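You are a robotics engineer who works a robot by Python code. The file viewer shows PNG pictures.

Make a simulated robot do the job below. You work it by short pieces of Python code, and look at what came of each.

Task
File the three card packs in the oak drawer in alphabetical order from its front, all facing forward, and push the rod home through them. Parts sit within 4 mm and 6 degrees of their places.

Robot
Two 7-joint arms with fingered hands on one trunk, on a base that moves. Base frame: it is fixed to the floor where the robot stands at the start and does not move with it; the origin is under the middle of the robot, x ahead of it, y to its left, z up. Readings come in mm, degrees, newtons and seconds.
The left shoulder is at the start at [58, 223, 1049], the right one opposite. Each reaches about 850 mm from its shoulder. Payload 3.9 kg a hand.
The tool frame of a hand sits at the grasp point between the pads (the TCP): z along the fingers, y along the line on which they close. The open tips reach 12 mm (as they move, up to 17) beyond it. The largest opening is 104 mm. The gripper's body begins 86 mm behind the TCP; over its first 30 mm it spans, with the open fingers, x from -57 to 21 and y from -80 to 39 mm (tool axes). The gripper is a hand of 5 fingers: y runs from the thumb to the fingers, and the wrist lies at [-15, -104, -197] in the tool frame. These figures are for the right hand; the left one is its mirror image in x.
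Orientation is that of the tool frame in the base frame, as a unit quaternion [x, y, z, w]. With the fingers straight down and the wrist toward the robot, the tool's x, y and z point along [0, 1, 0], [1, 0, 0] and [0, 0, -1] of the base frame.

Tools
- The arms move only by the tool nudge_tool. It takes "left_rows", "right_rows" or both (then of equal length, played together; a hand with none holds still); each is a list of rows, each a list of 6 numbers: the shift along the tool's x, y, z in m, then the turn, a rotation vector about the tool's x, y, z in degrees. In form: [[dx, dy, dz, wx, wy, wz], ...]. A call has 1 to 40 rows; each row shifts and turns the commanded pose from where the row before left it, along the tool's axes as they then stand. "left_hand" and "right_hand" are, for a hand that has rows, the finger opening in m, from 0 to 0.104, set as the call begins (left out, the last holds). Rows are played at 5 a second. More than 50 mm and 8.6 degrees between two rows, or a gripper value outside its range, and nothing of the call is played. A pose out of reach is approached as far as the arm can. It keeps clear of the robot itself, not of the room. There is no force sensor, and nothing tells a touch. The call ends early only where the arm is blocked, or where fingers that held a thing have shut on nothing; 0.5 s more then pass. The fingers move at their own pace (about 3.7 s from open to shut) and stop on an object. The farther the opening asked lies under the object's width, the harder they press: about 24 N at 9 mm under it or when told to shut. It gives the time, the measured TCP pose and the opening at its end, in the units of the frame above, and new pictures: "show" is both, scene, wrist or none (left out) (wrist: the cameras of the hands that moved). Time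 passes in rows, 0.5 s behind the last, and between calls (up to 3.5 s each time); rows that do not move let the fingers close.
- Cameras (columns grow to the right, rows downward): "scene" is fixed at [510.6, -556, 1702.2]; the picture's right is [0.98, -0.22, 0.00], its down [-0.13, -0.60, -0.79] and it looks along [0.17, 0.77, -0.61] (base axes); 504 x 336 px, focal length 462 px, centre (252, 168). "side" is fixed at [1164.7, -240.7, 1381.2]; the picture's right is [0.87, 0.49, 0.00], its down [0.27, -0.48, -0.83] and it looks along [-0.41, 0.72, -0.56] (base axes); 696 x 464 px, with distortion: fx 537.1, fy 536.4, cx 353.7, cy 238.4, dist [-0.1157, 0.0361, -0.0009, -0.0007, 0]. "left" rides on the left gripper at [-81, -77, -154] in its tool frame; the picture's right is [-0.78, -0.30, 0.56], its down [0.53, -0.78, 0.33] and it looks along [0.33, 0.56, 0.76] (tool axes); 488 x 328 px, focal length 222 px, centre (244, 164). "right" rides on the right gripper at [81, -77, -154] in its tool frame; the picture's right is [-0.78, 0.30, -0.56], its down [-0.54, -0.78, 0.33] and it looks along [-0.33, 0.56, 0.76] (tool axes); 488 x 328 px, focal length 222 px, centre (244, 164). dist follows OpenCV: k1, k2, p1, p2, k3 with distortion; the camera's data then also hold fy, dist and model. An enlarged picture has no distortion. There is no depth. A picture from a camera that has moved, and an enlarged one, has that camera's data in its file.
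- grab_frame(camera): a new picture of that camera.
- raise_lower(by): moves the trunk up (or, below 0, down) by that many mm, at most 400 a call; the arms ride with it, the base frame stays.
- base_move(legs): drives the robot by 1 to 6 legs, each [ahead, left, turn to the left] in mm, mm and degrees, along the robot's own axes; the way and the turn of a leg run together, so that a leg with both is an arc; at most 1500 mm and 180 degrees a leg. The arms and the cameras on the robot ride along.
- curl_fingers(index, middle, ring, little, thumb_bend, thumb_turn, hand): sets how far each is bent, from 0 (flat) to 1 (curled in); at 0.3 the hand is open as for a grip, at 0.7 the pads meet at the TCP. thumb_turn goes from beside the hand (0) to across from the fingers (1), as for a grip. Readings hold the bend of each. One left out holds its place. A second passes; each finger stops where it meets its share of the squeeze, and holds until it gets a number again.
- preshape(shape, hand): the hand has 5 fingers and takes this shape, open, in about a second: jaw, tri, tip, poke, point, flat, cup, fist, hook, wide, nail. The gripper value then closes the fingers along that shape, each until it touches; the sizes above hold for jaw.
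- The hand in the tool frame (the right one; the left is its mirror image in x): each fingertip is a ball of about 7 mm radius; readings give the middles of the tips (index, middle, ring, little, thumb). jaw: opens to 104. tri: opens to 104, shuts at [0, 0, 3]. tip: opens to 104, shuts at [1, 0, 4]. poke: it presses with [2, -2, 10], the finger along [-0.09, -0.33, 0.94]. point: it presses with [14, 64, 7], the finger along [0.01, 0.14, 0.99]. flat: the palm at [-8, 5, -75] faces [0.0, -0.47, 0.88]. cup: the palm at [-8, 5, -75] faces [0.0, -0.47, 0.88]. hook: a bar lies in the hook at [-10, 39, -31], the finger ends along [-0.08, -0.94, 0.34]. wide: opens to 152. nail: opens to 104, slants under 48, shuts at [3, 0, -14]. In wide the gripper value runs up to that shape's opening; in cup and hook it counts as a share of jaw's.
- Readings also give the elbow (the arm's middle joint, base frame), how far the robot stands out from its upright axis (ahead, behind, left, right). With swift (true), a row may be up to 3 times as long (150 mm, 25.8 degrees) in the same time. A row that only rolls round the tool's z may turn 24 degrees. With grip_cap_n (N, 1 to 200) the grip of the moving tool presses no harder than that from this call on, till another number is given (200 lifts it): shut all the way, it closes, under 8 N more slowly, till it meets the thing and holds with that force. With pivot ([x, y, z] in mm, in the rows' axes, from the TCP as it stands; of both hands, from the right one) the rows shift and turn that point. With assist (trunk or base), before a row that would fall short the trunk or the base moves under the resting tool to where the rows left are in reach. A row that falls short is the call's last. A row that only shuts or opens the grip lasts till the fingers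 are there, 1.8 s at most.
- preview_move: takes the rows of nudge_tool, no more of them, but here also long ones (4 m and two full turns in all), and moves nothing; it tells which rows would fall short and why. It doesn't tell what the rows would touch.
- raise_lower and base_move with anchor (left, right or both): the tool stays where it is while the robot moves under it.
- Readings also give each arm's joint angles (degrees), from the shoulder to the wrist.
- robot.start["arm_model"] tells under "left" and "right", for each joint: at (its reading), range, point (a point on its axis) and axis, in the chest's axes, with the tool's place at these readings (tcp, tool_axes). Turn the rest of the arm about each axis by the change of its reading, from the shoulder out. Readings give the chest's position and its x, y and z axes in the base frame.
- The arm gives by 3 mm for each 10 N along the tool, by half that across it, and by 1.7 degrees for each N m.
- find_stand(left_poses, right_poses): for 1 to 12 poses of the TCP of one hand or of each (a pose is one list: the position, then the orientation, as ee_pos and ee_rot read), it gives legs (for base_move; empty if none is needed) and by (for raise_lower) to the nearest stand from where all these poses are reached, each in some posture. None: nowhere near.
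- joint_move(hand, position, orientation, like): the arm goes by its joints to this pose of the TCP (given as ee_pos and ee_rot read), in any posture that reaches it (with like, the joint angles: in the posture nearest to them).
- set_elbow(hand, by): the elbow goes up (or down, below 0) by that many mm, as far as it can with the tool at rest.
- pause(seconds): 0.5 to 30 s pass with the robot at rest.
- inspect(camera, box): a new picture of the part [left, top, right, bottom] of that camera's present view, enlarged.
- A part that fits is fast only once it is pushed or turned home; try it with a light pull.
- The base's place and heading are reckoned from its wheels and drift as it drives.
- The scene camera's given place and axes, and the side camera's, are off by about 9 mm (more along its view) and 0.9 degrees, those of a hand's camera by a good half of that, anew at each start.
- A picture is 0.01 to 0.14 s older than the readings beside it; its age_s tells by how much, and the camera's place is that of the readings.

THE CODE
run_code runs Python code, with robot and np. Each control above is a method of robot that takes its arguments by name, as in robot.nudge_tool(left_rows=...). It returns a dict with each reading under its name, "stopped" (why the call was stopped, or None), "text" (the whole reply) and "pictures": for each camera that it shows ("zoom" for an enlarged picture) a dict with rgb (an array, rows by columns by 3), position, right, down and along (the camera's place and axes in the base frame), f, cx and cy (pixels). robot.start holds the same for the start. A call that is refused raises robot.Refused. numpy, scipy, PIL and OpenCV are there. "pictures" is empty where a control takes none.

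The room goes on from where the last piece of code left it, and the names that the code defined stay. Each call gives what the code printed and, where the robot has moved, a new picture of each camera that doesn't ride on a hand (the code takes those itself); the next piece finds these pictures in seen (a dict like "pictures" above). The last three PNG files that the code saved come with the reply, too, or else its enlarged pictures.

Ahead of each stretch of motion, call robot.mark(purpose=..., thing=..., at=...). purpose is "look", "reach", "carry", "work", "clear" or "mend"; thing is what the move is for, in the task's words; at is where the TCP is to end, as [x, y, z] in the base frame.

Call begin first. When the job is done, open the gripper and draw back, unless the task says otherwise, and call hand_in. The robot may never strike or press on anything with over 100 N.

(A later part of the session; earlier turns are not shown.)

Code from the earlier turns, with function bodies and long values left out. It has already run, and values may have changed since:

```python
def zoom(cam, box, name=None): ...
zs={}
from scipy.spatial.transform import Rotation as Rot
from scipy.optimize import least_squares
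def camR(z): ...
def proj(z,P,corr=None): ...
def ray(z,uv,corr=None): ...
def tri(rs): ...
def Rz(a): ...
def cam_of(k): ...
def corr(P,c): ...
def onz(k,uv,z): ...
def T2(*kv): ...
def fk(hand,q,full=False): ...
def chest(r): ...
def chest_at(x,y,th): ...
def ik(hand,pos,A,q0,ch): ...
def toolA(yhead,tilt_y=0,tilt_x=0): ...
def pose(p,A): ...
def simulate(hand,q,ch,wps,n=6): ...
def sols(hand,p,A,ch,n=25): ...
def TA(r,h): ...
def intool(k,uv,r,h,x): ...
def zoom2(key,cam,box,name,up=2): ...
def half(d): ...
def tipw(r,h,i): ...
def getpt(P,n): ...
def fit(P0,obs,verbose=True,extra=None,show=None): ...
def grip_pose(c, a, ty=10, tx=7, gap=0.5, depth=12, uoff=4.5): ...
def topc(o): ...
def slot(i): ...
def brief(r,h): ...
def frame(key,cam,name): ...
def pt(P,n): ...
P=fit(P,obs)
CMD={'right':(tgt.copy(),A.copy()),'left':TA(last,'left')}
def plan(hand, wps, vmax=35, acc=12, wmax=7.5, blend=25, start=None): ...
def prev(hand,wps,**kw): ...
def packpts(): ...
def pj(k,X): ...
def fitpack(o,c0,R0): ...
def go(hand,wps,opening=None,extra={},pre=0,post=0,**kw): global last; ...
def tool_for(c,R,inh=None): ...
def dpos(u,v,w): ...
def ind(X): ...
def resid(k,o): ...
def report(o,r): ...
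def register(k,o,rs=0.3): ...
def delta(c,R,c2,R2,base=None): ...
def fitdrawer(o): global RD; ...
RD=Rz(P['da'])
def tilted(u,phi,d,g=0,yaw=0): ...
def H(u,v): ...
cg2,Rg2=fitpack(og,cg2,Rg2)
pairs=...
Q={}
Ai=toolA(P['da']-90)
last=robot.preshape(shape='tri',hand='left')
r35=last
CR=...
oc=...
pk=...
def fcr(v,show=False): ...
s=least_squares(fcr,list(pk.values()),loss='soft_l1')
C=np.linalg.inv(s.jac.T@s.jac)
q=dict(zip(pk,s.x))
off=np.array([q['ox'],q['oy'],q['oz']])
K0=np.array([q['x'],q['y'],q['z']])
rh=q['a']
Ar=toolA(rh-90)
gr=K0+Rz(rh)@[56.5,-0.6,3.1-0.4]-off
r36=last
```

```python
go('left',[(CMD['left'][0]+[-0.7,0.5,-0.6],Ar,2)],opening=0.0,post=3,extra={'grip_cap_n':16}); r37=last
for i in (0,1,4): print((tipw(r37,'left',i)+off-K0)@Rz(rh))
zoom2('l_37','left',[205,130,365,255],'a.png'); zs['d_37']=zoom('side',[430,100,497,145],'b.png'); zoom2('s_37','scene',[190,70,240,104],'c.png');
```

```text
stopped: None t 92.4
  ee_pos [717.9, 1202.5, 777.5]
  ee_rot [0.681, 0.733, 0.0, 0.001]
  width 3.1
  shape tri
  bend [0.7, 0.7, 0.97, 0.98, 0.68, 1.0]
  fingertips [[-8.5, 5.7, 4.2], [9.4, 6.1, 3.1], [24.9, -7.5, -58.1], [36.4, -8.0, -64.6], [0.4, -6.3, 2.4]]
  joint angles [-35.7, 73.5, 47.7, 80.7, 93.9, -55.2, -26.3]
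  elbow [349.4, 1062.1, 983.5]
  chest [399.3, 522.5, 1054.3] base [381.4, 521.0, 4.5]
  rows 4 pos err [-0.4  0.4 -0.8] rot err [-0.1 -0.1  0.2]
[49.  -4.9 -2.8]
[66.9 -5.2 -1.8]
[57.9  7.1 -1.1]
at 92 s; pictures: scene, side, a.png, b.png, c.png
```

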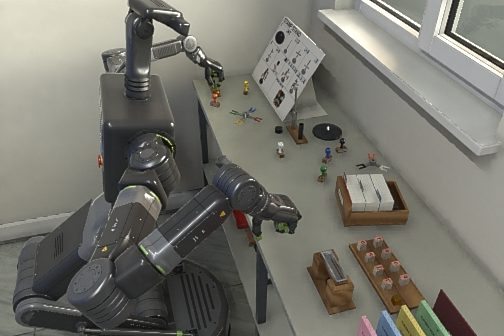

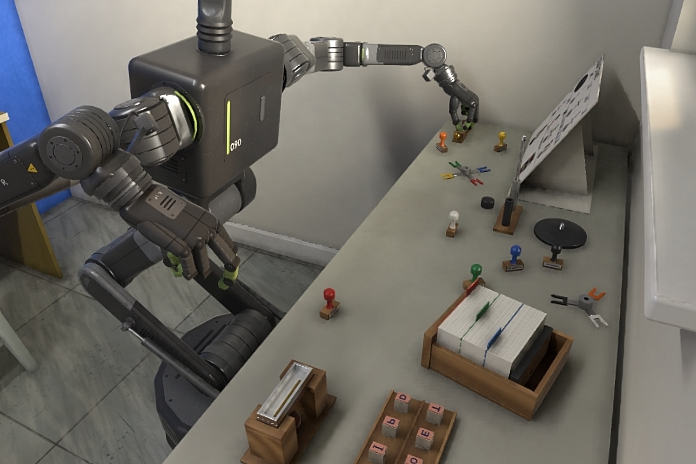

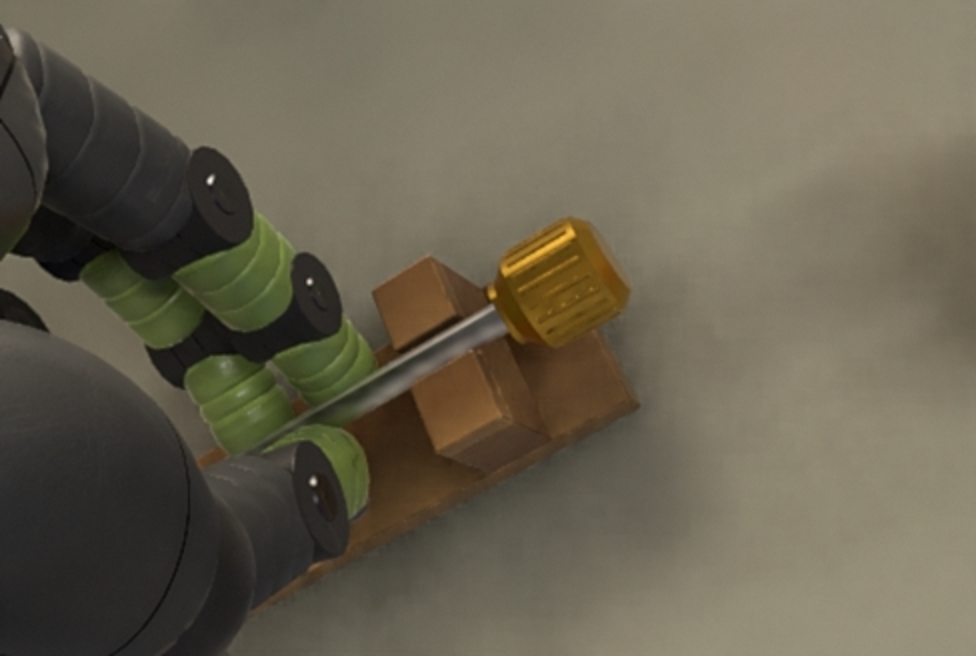

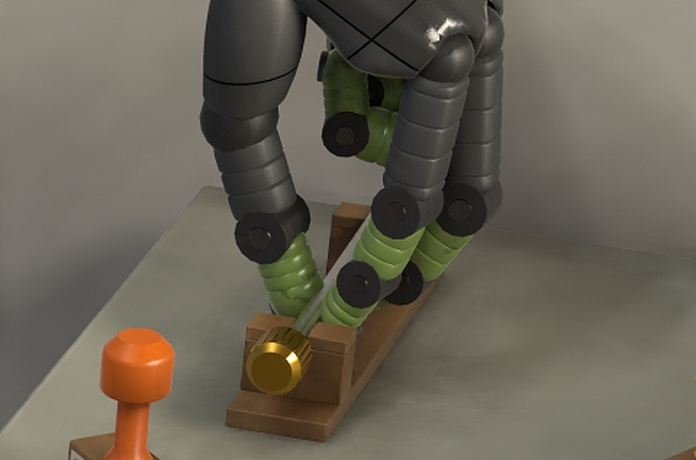

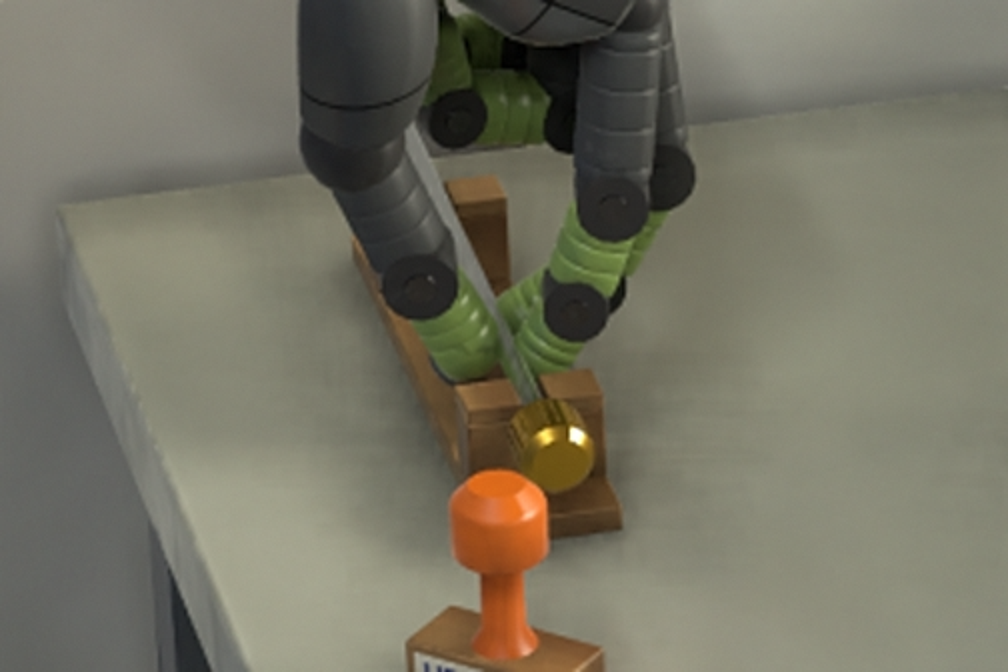

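```python
robot.mark(purpose='carry',thing='rod',at=dpos(-62,0,22).round().tolist())
go('left',[(CMD['left'][0]+[0,0,16],Ar,6)],acc=5); r38=last
zoom2('l_38','left',[205,130,365,255],'a.png'); zs['d_38']=zoom('side',[430,98,497,143],'b.png'); zoom2('s_38','scene',[190,68,240,102],'c.png');
p0=CMD['left'][0]
for zc in (835,850):
  for mid in (None,[790,800],[760,800]):
    wl=[(np.r_[p0[:2]+[3,-12],zc],Ar,18)]+([(np.r_[mid,zc],toolA(-48))] if mid else [])+[(np.r_[dpos(-155,0,0)[:2],zc],Ai),(dpos(-152,0,26),Ai,14)]
    print(zc,mid); 
    try: prev('left',wl,vmax=42,acc=12)
    except Exception as e: print(e)
```

```text
stopped: None t 93.6
  ee_pos [718.2, 1202.0, 794.7]
  ee_rot [0.681, 0.733, 0.0, 0.001]
  width 2.4
  shape tri
  bend [0.7, 0.7, 1.0, 1.0, 0.69, 1.0]
  fingertips [[-8.5, 5.7, 4.2], [9.4, 6.1, 3.1], [25.1, -5.8, -65.1], [37.3, -5.9, -69.9], [0.4, -6.3, 2.4]]
  joint angles [-35.5, 73.2, 50.9, 81.6, 92.7, -58.4, -25.3]
  elbow [351.8, 1060.0, 981.1]
  chest [399.4, 522.5, 1054.3] base [381.4, 521.0, 4.5]
  rows 4 pos err [-0.1 -0.1  0.4] rot err [-0.1 -0.1  0.2]
835 None
28 rows: every row is in reach
left fingertips at the last pose, as now bent (base frame): [[817.0, 412.0, 776.0], [834.0, 408.0, 777.0], [851.0, 418.0, 845.0], [863.0, 416.0, 850.0], [827.0, 423.0, 778.0]]
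835 [790, 800]
28 rows: every row is in reach
left fingertips at the last pose, as now bent (base frame): [[816.0, 411.0, 776.0], [834.0, 407.0, 777.0], [851.0, 418.0, 845.0], [863.0, 416.0, 850.0], [826.0, 423.0, 778.0]]
835 [760, 800]
28 rows: every row is in reach
left fingertips at the last pose, as now bent (base frame): [[817.0, 412.0, 776.0], [834.0, 408.0, 777.0], [851.0, 418.0, 845.0], [863.0, 417.0, 850.0], [827.0, 423.0, 778.0]]
850 None
30 rows: every row is in reach
left fingertips at the last pose, as now bent (base frame): [[817.0, 412.0, 776.0], [834.0, 408.0, 777.0], [851.0, 418.0, 845.0], [863.0, 416.0, 850.0], [827.0, 423.0, 778.0]]
850 [790, 800]
30 rows: every row is in reach
left fingertips at the last pose, as now bent (base frame): [[817.0, 411.0, 776.0], [835.0, 408.0, 777.0], [852.0, 418.0, 845.0], [863.0, 416.0, 850.0], [827.0, 423.0, 778.0]]
850 [760, 800]
30 rows: every row is in reach
left fingertips at the last pose, as now bent (base frame): [[817.0, 412.0, 776.0], [834.0, 408.0, 777.0], [852.0, 418.0, 845.0], [863.0, 416.0, 850.0], [827.0, 423.0, 778.0]]
at 94 s; pictures: scene, side, a.png, b.png, c.png
```

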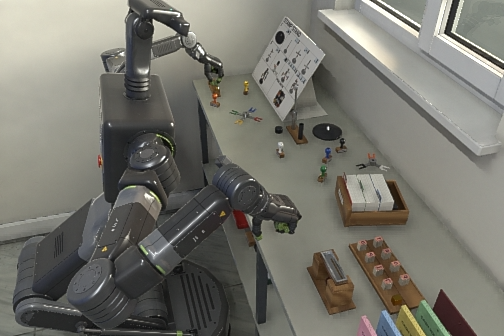

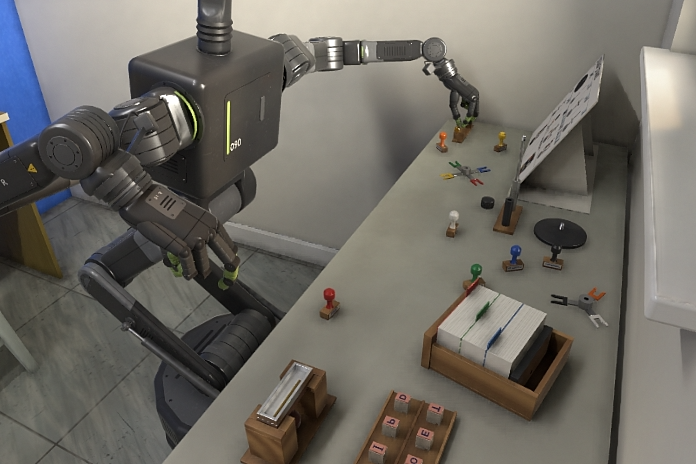

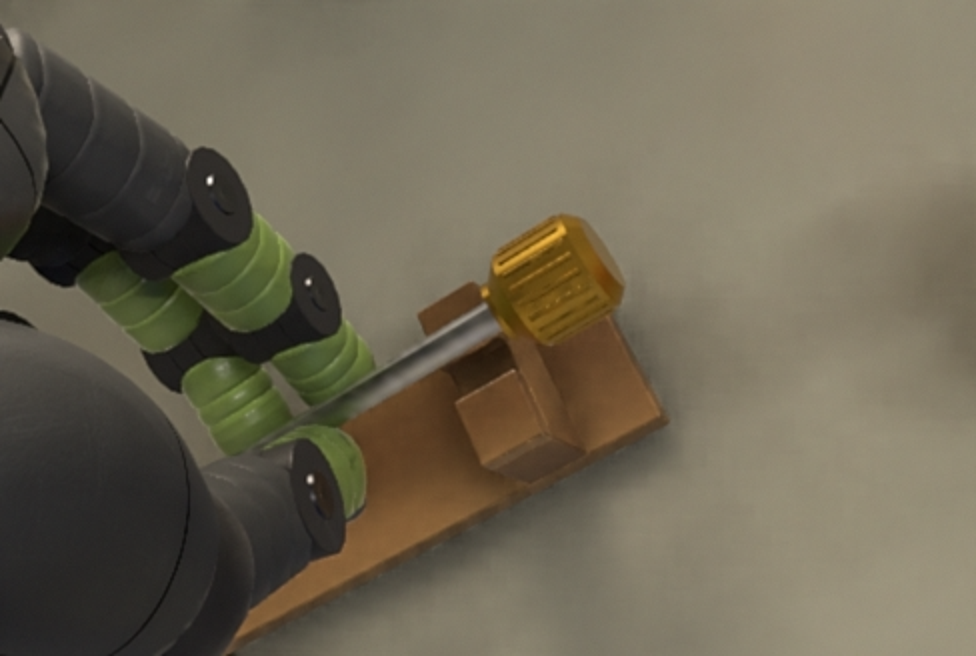

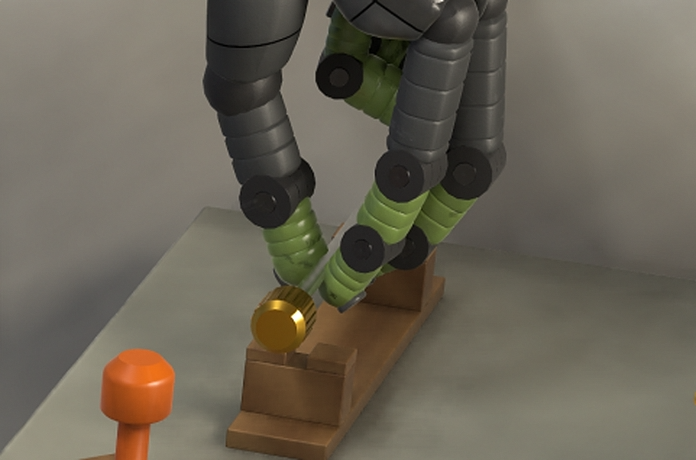

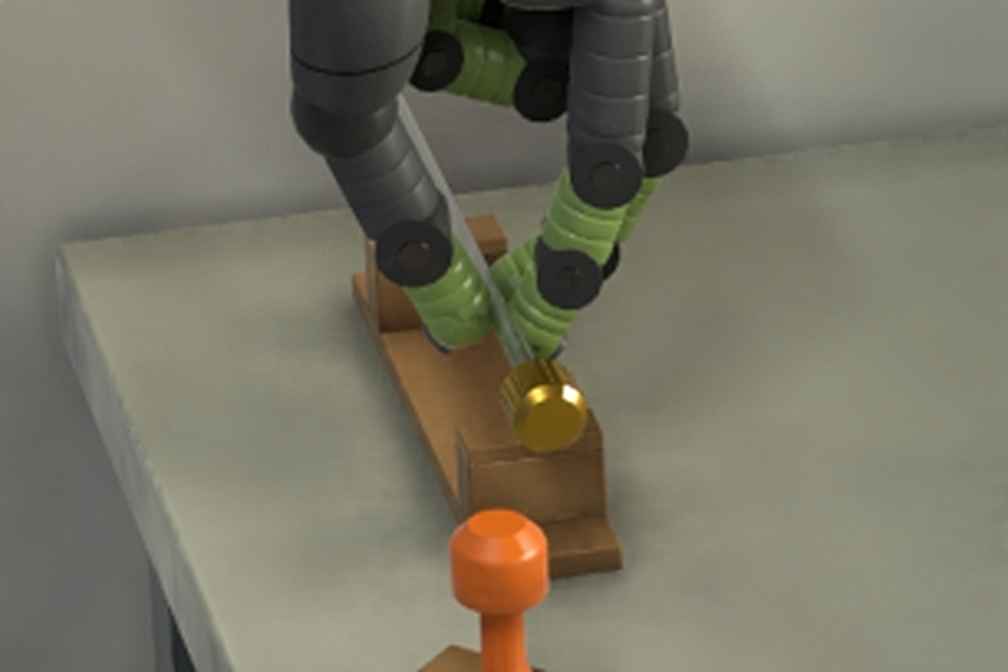

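```python
wl=[(np.r_[p0[:2]+[2,-8],838],Ar,18),(np.r_[dpos(-158,0,0)[:2],838],Ai),(dpos(-153,0,23),Ai,14)]
go('left',wl,vmax=38,acc=10,blend=[18,28]); r39=last
frame('l_39','left','a.png'); zoom2('d_39','side',[320,270,450,380],'b.png'); zoom2('s_39','scene',[265,175,360,238],'c.png');
```

```text
stopped: None t 102.1
  ee_pos [824.5, 414.8, 777.2]
  ee_rot [0.997, -0.08, 0.0, 0.0]
  width 1.6
  shape tri
  bend [0.7, 0.7, 1.0, 1.0, 0.69, 1.0]
  fingertips [[-8.5, 5.7, 4.2], [8.6, 6.9, 1.9], [24.7, -4.6, -64.4], [37.3, -4.6, -71.3], [0.4, -6.3, 2.4]]
  joint angles [65.7, 1.2, -57.6, 83.8, 72.1, -82.1, -36.5]
  elbow [698.9, 756.0, 876.8]
  chest [400.0, 519.4, 1055.0] base [381.4, 521.0, 4.5]
  rows 31 pos err [ 1.9 -1.2  1.4] rot err [0.  0.  0.5]
at 102 s; pictures: scene, side, a.png, b.png, c.png
```

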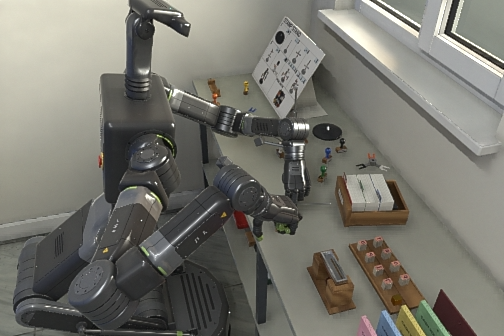

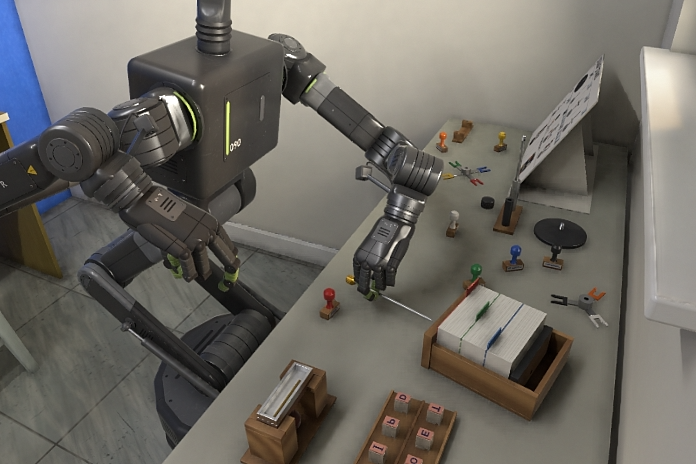

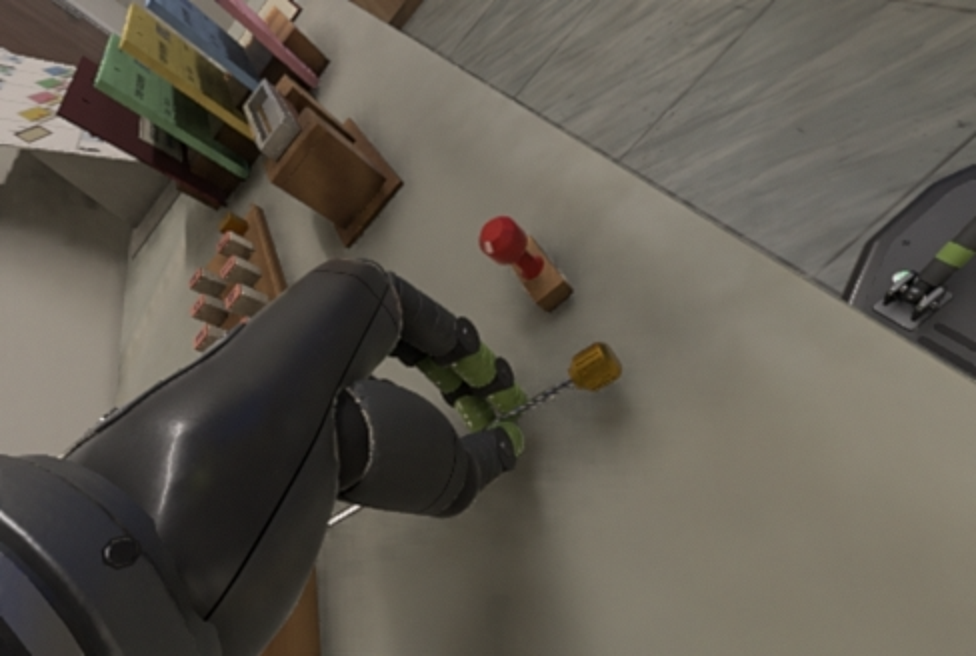

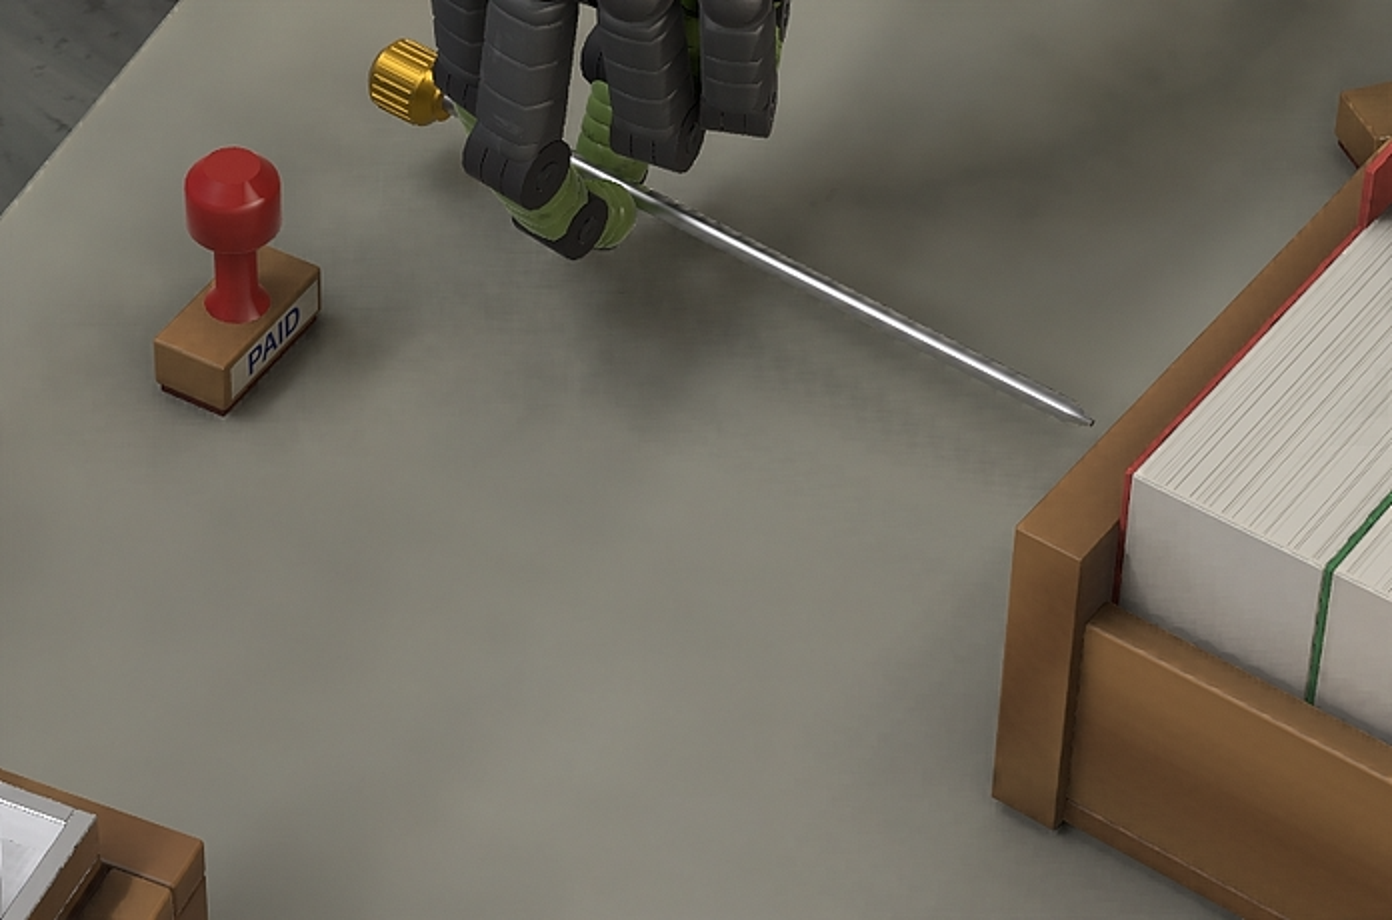

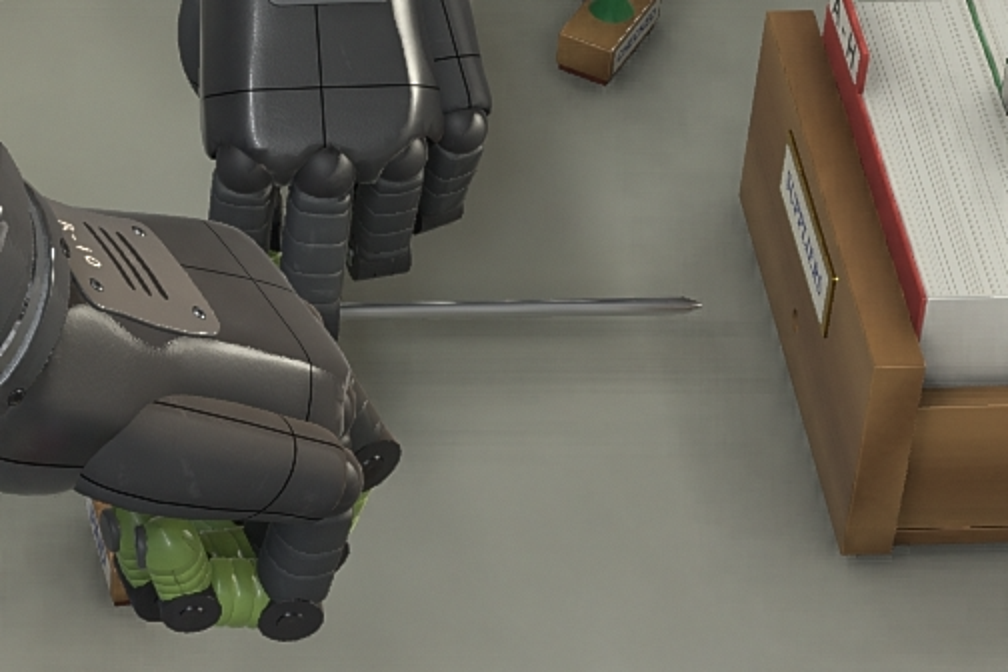

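```python
zoom2('r_39','right',[75,0,225,110],'a.png'); zoom2('r_39b','right',[145,20,225,90],'b.png'); zoom2('l_39b','left',[150,160,320,275],'c.png');
```

```text
at 102 s; pictures: a.png, b.png, c.png
```

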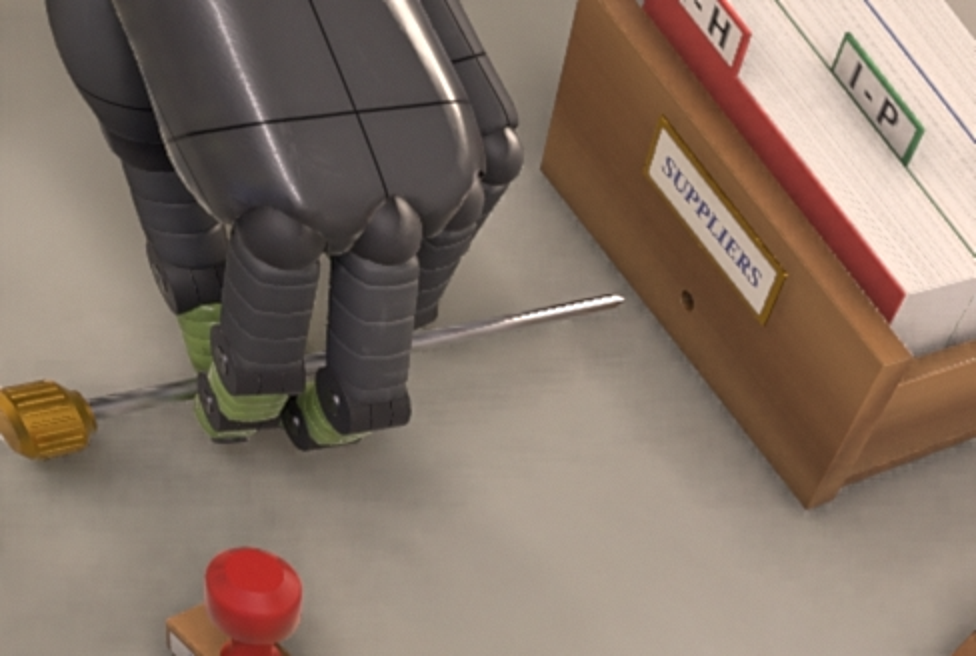

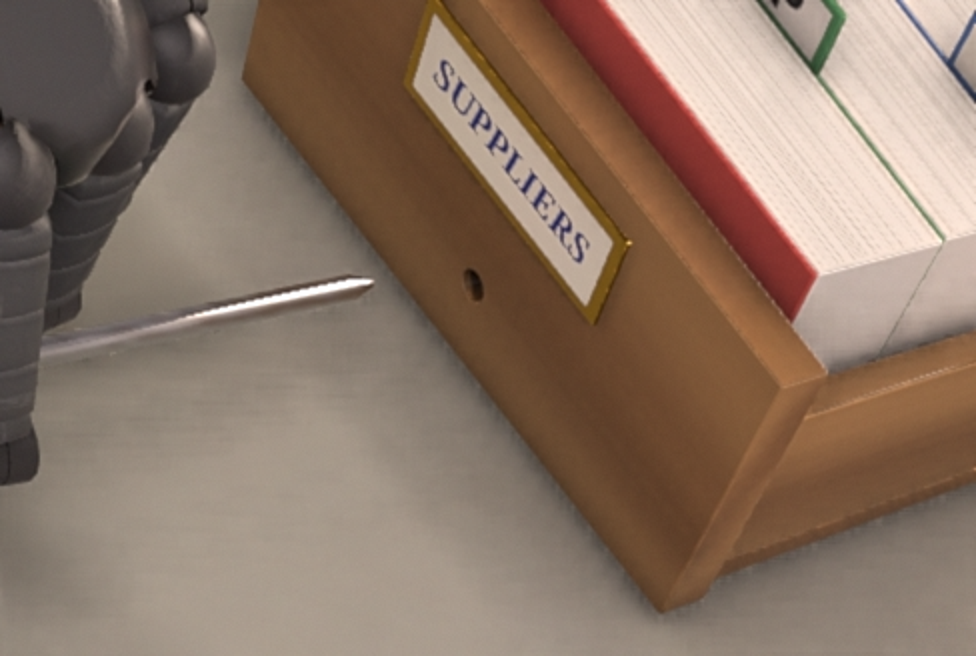

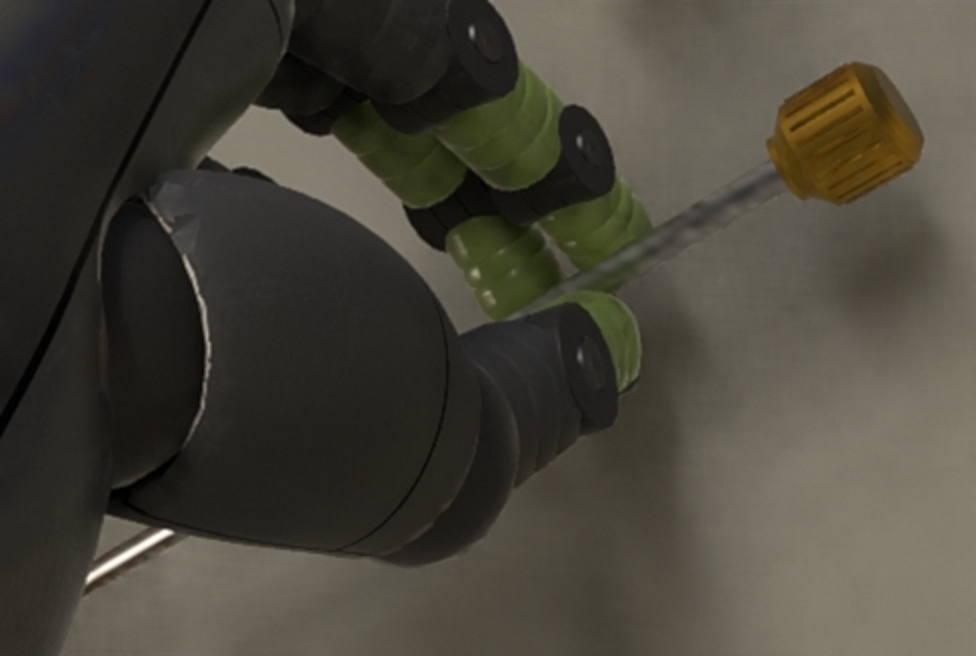

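```python
register('r_39b',half({'p_bfo':(243,77),'p_bno':(663,612),'p_tno':(781,388),'p_tni':(829,373),'p_holeo':(473,285),'p_bni':(703,597),'Gtnf':(941,241)}))
def copyreg(k,src):
    for n in ['position','right','down','along']: zs[k][n]=np.array(zs[src][n])
copyreg('r_39','r_39b')
print('hole px', (pj('r_39b',pt(P,'p_holeo'))+.5)*2-.5,(pj('s_39',pt(P,'p_holeo'))+.5)*2-.5,(pj('r_39',pt(P,'p_holeo'))+.5)*2-.5)
def fitrod(pts,lines,x0,use_left=True):
    # pts: {key:[(dist from tip or 'k', uv)]}; lines: {key:[uv]}; state in the drawer frame
    def f(v):
        tip=dpos(*v[:3]); d=RD@Rot.from_euler('ZY',v[3:5],degrees=True).apply([1,0,0]); r=[]
        for k in set(pts)|set(lines):
            if k[0]=='l' and not use_left: continue
            o=v[6:9] if k[0]=='l' else 0
            for s_,uv in pts.get(k,[]):
                X=tip-d*(v[5] if s_=='k' else s_)-o; ppm=zs[k]['f']/((X-zs[k]['position'])@zs[k]['along'])
                r+=list((pj(k,X)[0]-H(*uv))/ppm/0.3)
            for uv in lines.get(k,[]):
                a,b=pj(k,np.array([tip-o,tip-d*150-o])); n=np.array([b[1]-a[1],a[0]-b[0]]); n/=np.linalg.norm(n)
                ppm=zs[k]['f']/((tip-d*75-zs[k]['position'])@zs[k]['along']); r.append((np.array(H(*uv))-a)@n/ppm/0.3)
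        return np.r_[r,(v[5]-170)/1.5,v[6:9]/4]
    s=least_squares(f,np.r_[x0,170,0,0,0],loss='soft_l1'); C=np.linalg.inv(s.jac.T@s.jac)
    print('tip u,v,h,yaw,pitch(down+),k,off:',s.x.round(2).tolist(),'sd',np.sqrt(np.diag(C))[:5].round(2).tolist(),'maxres',np.abs(s.fun).max().round(1))
    return s.x
pts={'d_39':[(0,(1093,423)),('k',(407,82))],'s_39':[(0,(703,305))],'r_39b':[(0,(374,285))],'r_39':[('k',(43,419))],'l_39b':[('k',(848,133))]}
lines={'s_39':[(345,312),(660,305)],'d_39':[(645,196)],'r_39':[(97,408)],'l_39b':[(770,182),(120,561)]}
x39=fitrod(pts,lines,[-30,0,22,0,0],False); x39=fitrod(pts,lines,[-30,0,22,0,0]); print(P['dhh'], ind(cg2+Rg2@packpts()['hole']))
```

```text
offset [ 1.4  7.1 -0.2 -0.2  0.5  0. ] res [-0.1  0.4 -0.8  0.1  0.2 -0.4 -0.2 -0.3  0.2  0.  -0.1 -0.2  0.4  0.3]
hole px [[474. 285.]] [[795.3 321. ]] [[688.  300.8]]
tip u,v,h,yaw,pitch(down+),k,off: [-27.01, 1.62, 23.35, -0.13, 0.85, 174.92, 0.0, 0.0, 0.0] sd [0.25, 0.35, 0.37, 0.21, 0.27] maxres 3.3
tip u,v,h,yaw,pitch(down+),k,off: [-27.01, 1.6, 23.37, -0.14, 0.84, 174.91, -2.23, 2.97, -1.58] sd [0.25, 0.33, 0.34, 0.11, 0.15] maxres 3.3
17.904466585577538 [54.1  0.6 18.7]
at 102 s; pictures: none, as the robot has not moved
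```

```python
def rodR(x): return RD@Rot.from_euler('ZY',x[3:5],degrees=True).as_matrix()
e=TA(r39,'left')[0]-CMD['left'][0]
base=(CMD['left'][0]+0.4*e,CMD['left'][1])
w=delta(dpos(*x39[:3]),rodR(x39),dpos(-5,0,18.3),RD,base)
go('left',[w+(7,)],acc=4); r40=last
zoom2('r_40','right',[80,10,225,110],'a.png'); zoom2('d_40','side',[335,270,450,375],'b.png'); zoom2('s_40','scene',[292,180,362,227],'c.png');
```

```text
stopped: None t 103.6
  ee_pos [845.2, 410.2, 770.3]
  ee_rot [0.997, -0.082, 0.007, -0.001]
  width 1.5
  shape tri
  bend [0.7, 0.7, 1.0, 1.0, 0.69, 1.0]
  fingertips [[-8.5, 5.7, 4.2], [8.6, 6.9, 1.9], [24.7, -4.6, -64.4], [37.3, -4.6, -71.3], [0.4, -6.3, 2.4]]
  joint angles [66.9, -0.6, -57.4, 77.9, 72.2, -80.8, -40.6]
  elbow [705.2, 744.5, 881.1]
  chest [400.1, 519.3, 1055.0] base [381.4, 521.0, 4.5]
  rows 6 pos err [0.5 0.2 0.8] rot err [0.2 0.  0.1]
at 104 s; pictures: scene, side, a.png, b.png, c.png
```

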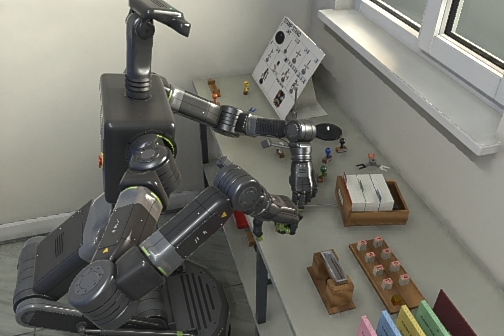

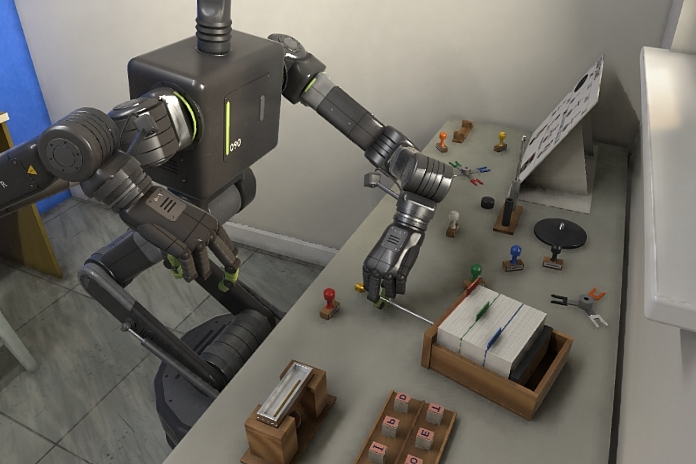

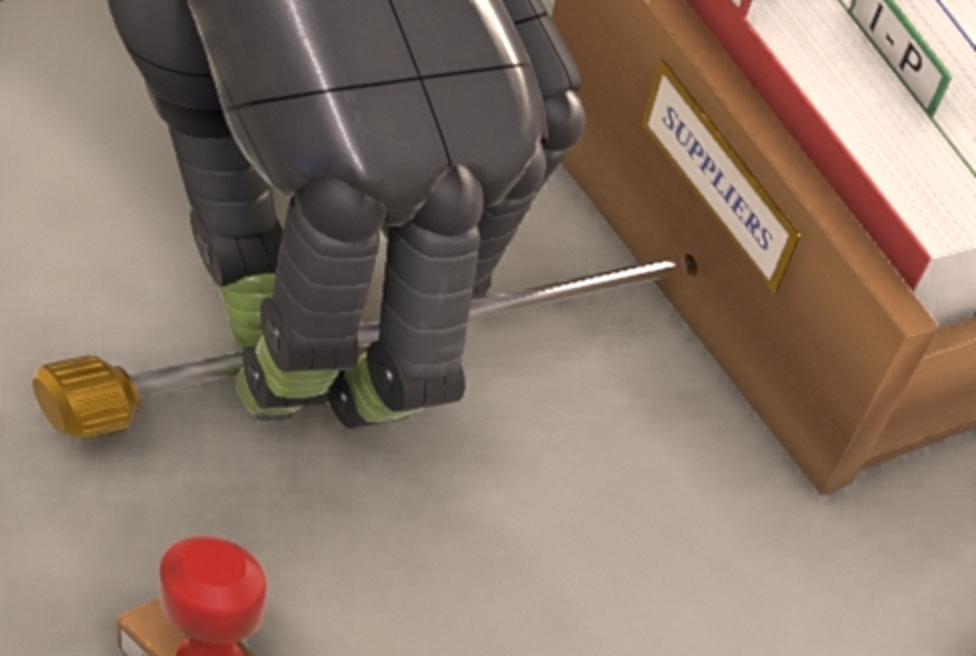

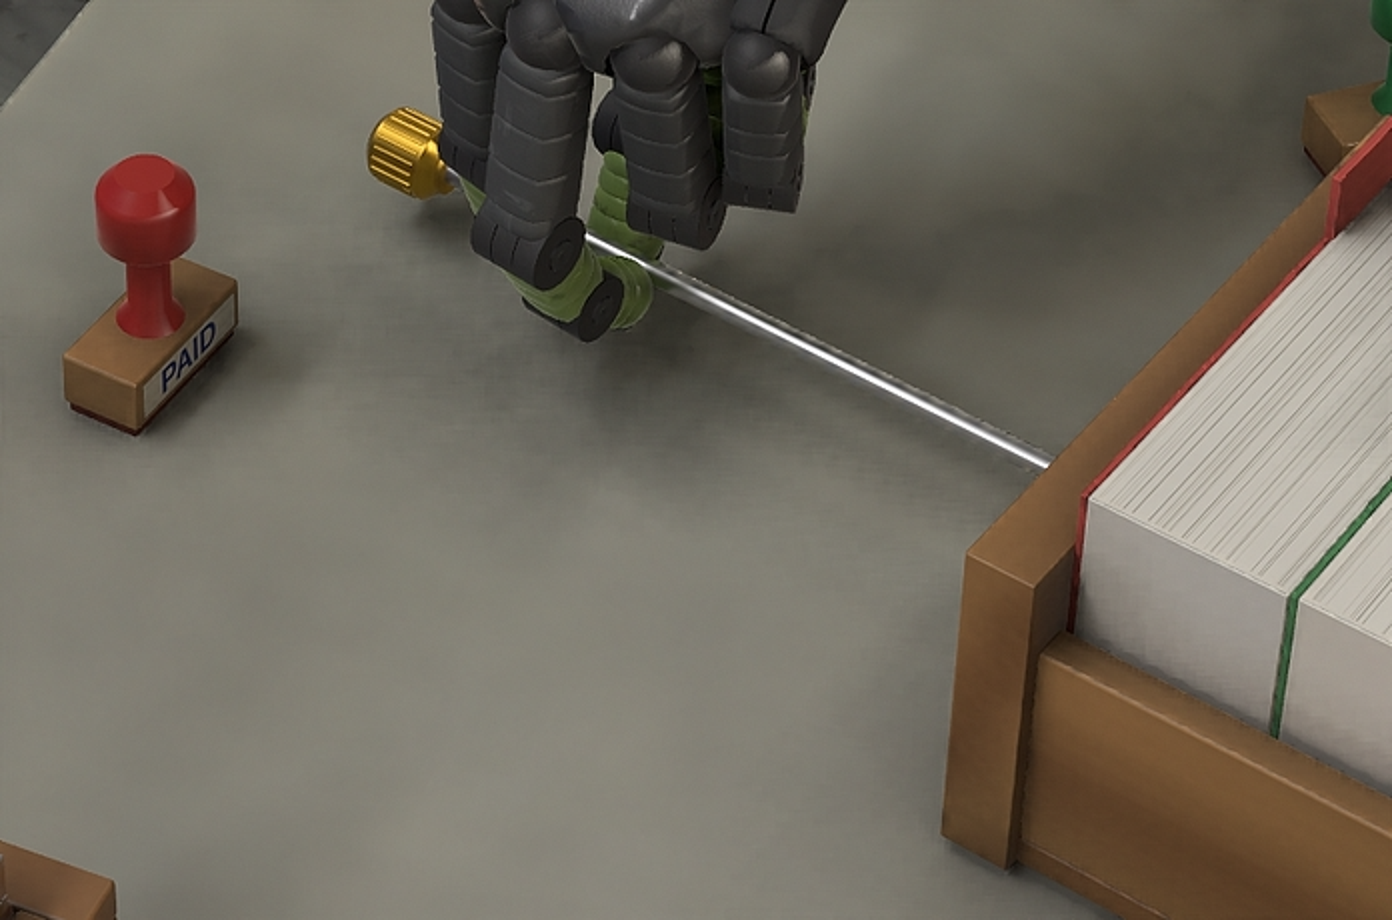

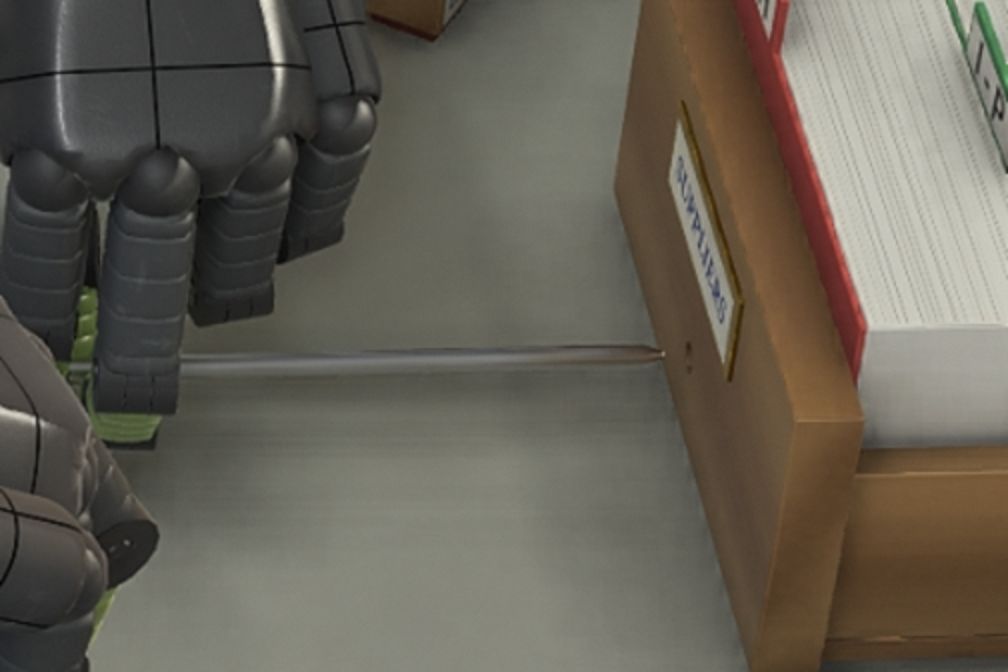

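```python
copyreg('r_40','r_39b')
print('hole px', (pj('r_40',pt(P,'p_holeo'))+.5)*2-.5,(pj('s_40',pt(P,'p_holeo'))+.5)*2-.5)
pts={'d_40':[('k',(408,152))],'s_40':[(0,(665,355))],'r_40':[(0,(677,265)),('k',(82,397))]}
lines={'s_40':[(185,365),(620,355)],'d_40':[(680,286),(1045,464)],'r_40':[(140,384)]}
x40=fitrod(pts,lines,[-5,0,18,0,0])
if np.hypot(x40[1],x40[2]-18)<2.5:
    w1=delta(dpos(*x40[:3]),RD,dpos(-1,0,18.1),RD); w2=delta(dpos(*x40[:3]),RD,dpos(24,0,18.1),RD)
    go('left',[w1+(2.5,),w2+(4,)],acc=3,blend=1); r41=last
    zoom2('r_41','right',[80,10,225,110],'a.png'); zoom2('d_41','side',[335,270,450,375],'b.png'); zoom2('s_41','scene',[292,180,362,227],'c.png');
```

```text
hole px [[691.5 265.3]] [[689.1 358.7]]
tip u,v,h,yaw,pitch(down+),k,off: [-5.05, 0.97, 18.37, -0.36, -0.03, 175.92, 0.0, 0.0, 0.0] sd [0.47, 0.59, 0.62, 0.24, 0.28] maxres 3.9
Traceback (most recent call last):
  File "code80", line 9, in <module>
    go('left',[w1+(2.5,),w2+(4,)],acc=3,blend=1); r41=last
    ~~^^^^^^^^^^^^^^^^^^^^^^^^^^^^^^^^^^^^^^^^^^
  File "code34", line 9, in go
    last=robot.nudge_tool(**a); CMD[hand]=poses[-1]
Refused: the rows must be a list of 1 to 40 entries
at 104 s; pictures: none, as the robot has not moved
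```

```python
def ldelta(c,R,c2,R2): return delta(c,R,c2,R2,CMD['left'])
w1=ldelta(dpos(*x40[:3]),RD,dpos(-1,0,18.1),RD); w2=ldelta(dpos(*x40[:3]),rodR(x40),dpos(24,0,18.1),RD)
assert np.linalg.norm(w2[0]-CMD['left'][0])<35
robot.mark(purpose='work',thing='rod',at=dpos(-64,0,19).round().tolist())
go('left',[w1+(2.5,),w2+(4,)],acc=3,blend=1); r41=last
zoom2('r_41','right',[80,10,225,110],'a.png'); zoom2('d_41','side',[335,270,450,375],'b.png'); zoom2('s_41','scene',[292,180,362,227],'c.png');
```

```text
stopped: None t 105.9
  ee_pos [876.1, 402.7, 771.1]
  ee_rot [0.997, -0.078, 0.006, 0.003]
  width 2.1
  shape tri
  bend [0.71, 0.72, 1.0, 1.0, 0.71, 1.0]
  fingertips [[-8.3, 3.6, 2.7], [9.7, 3.4, 1.4], [24.7, -4.6, -64.4], [37.3, -4.6, -71.3], [-1.0, -3.0, 0.6]]
  joint angles [74.2, -1.3, -64.6, 68.1, 81.2, -74.1, -44.6]
  elbow [721.7, 740.0, 918.9]
  chest [399.5, 518.6, 1056.9] base [381.4, 521.0, 4.5]
  rows 9 pos err [ 3.  -0.7  1.8] rot err [-0.3  0.1  0.2]
at 106 s; pictures: scene, side, a.png, b.png, c.png
```

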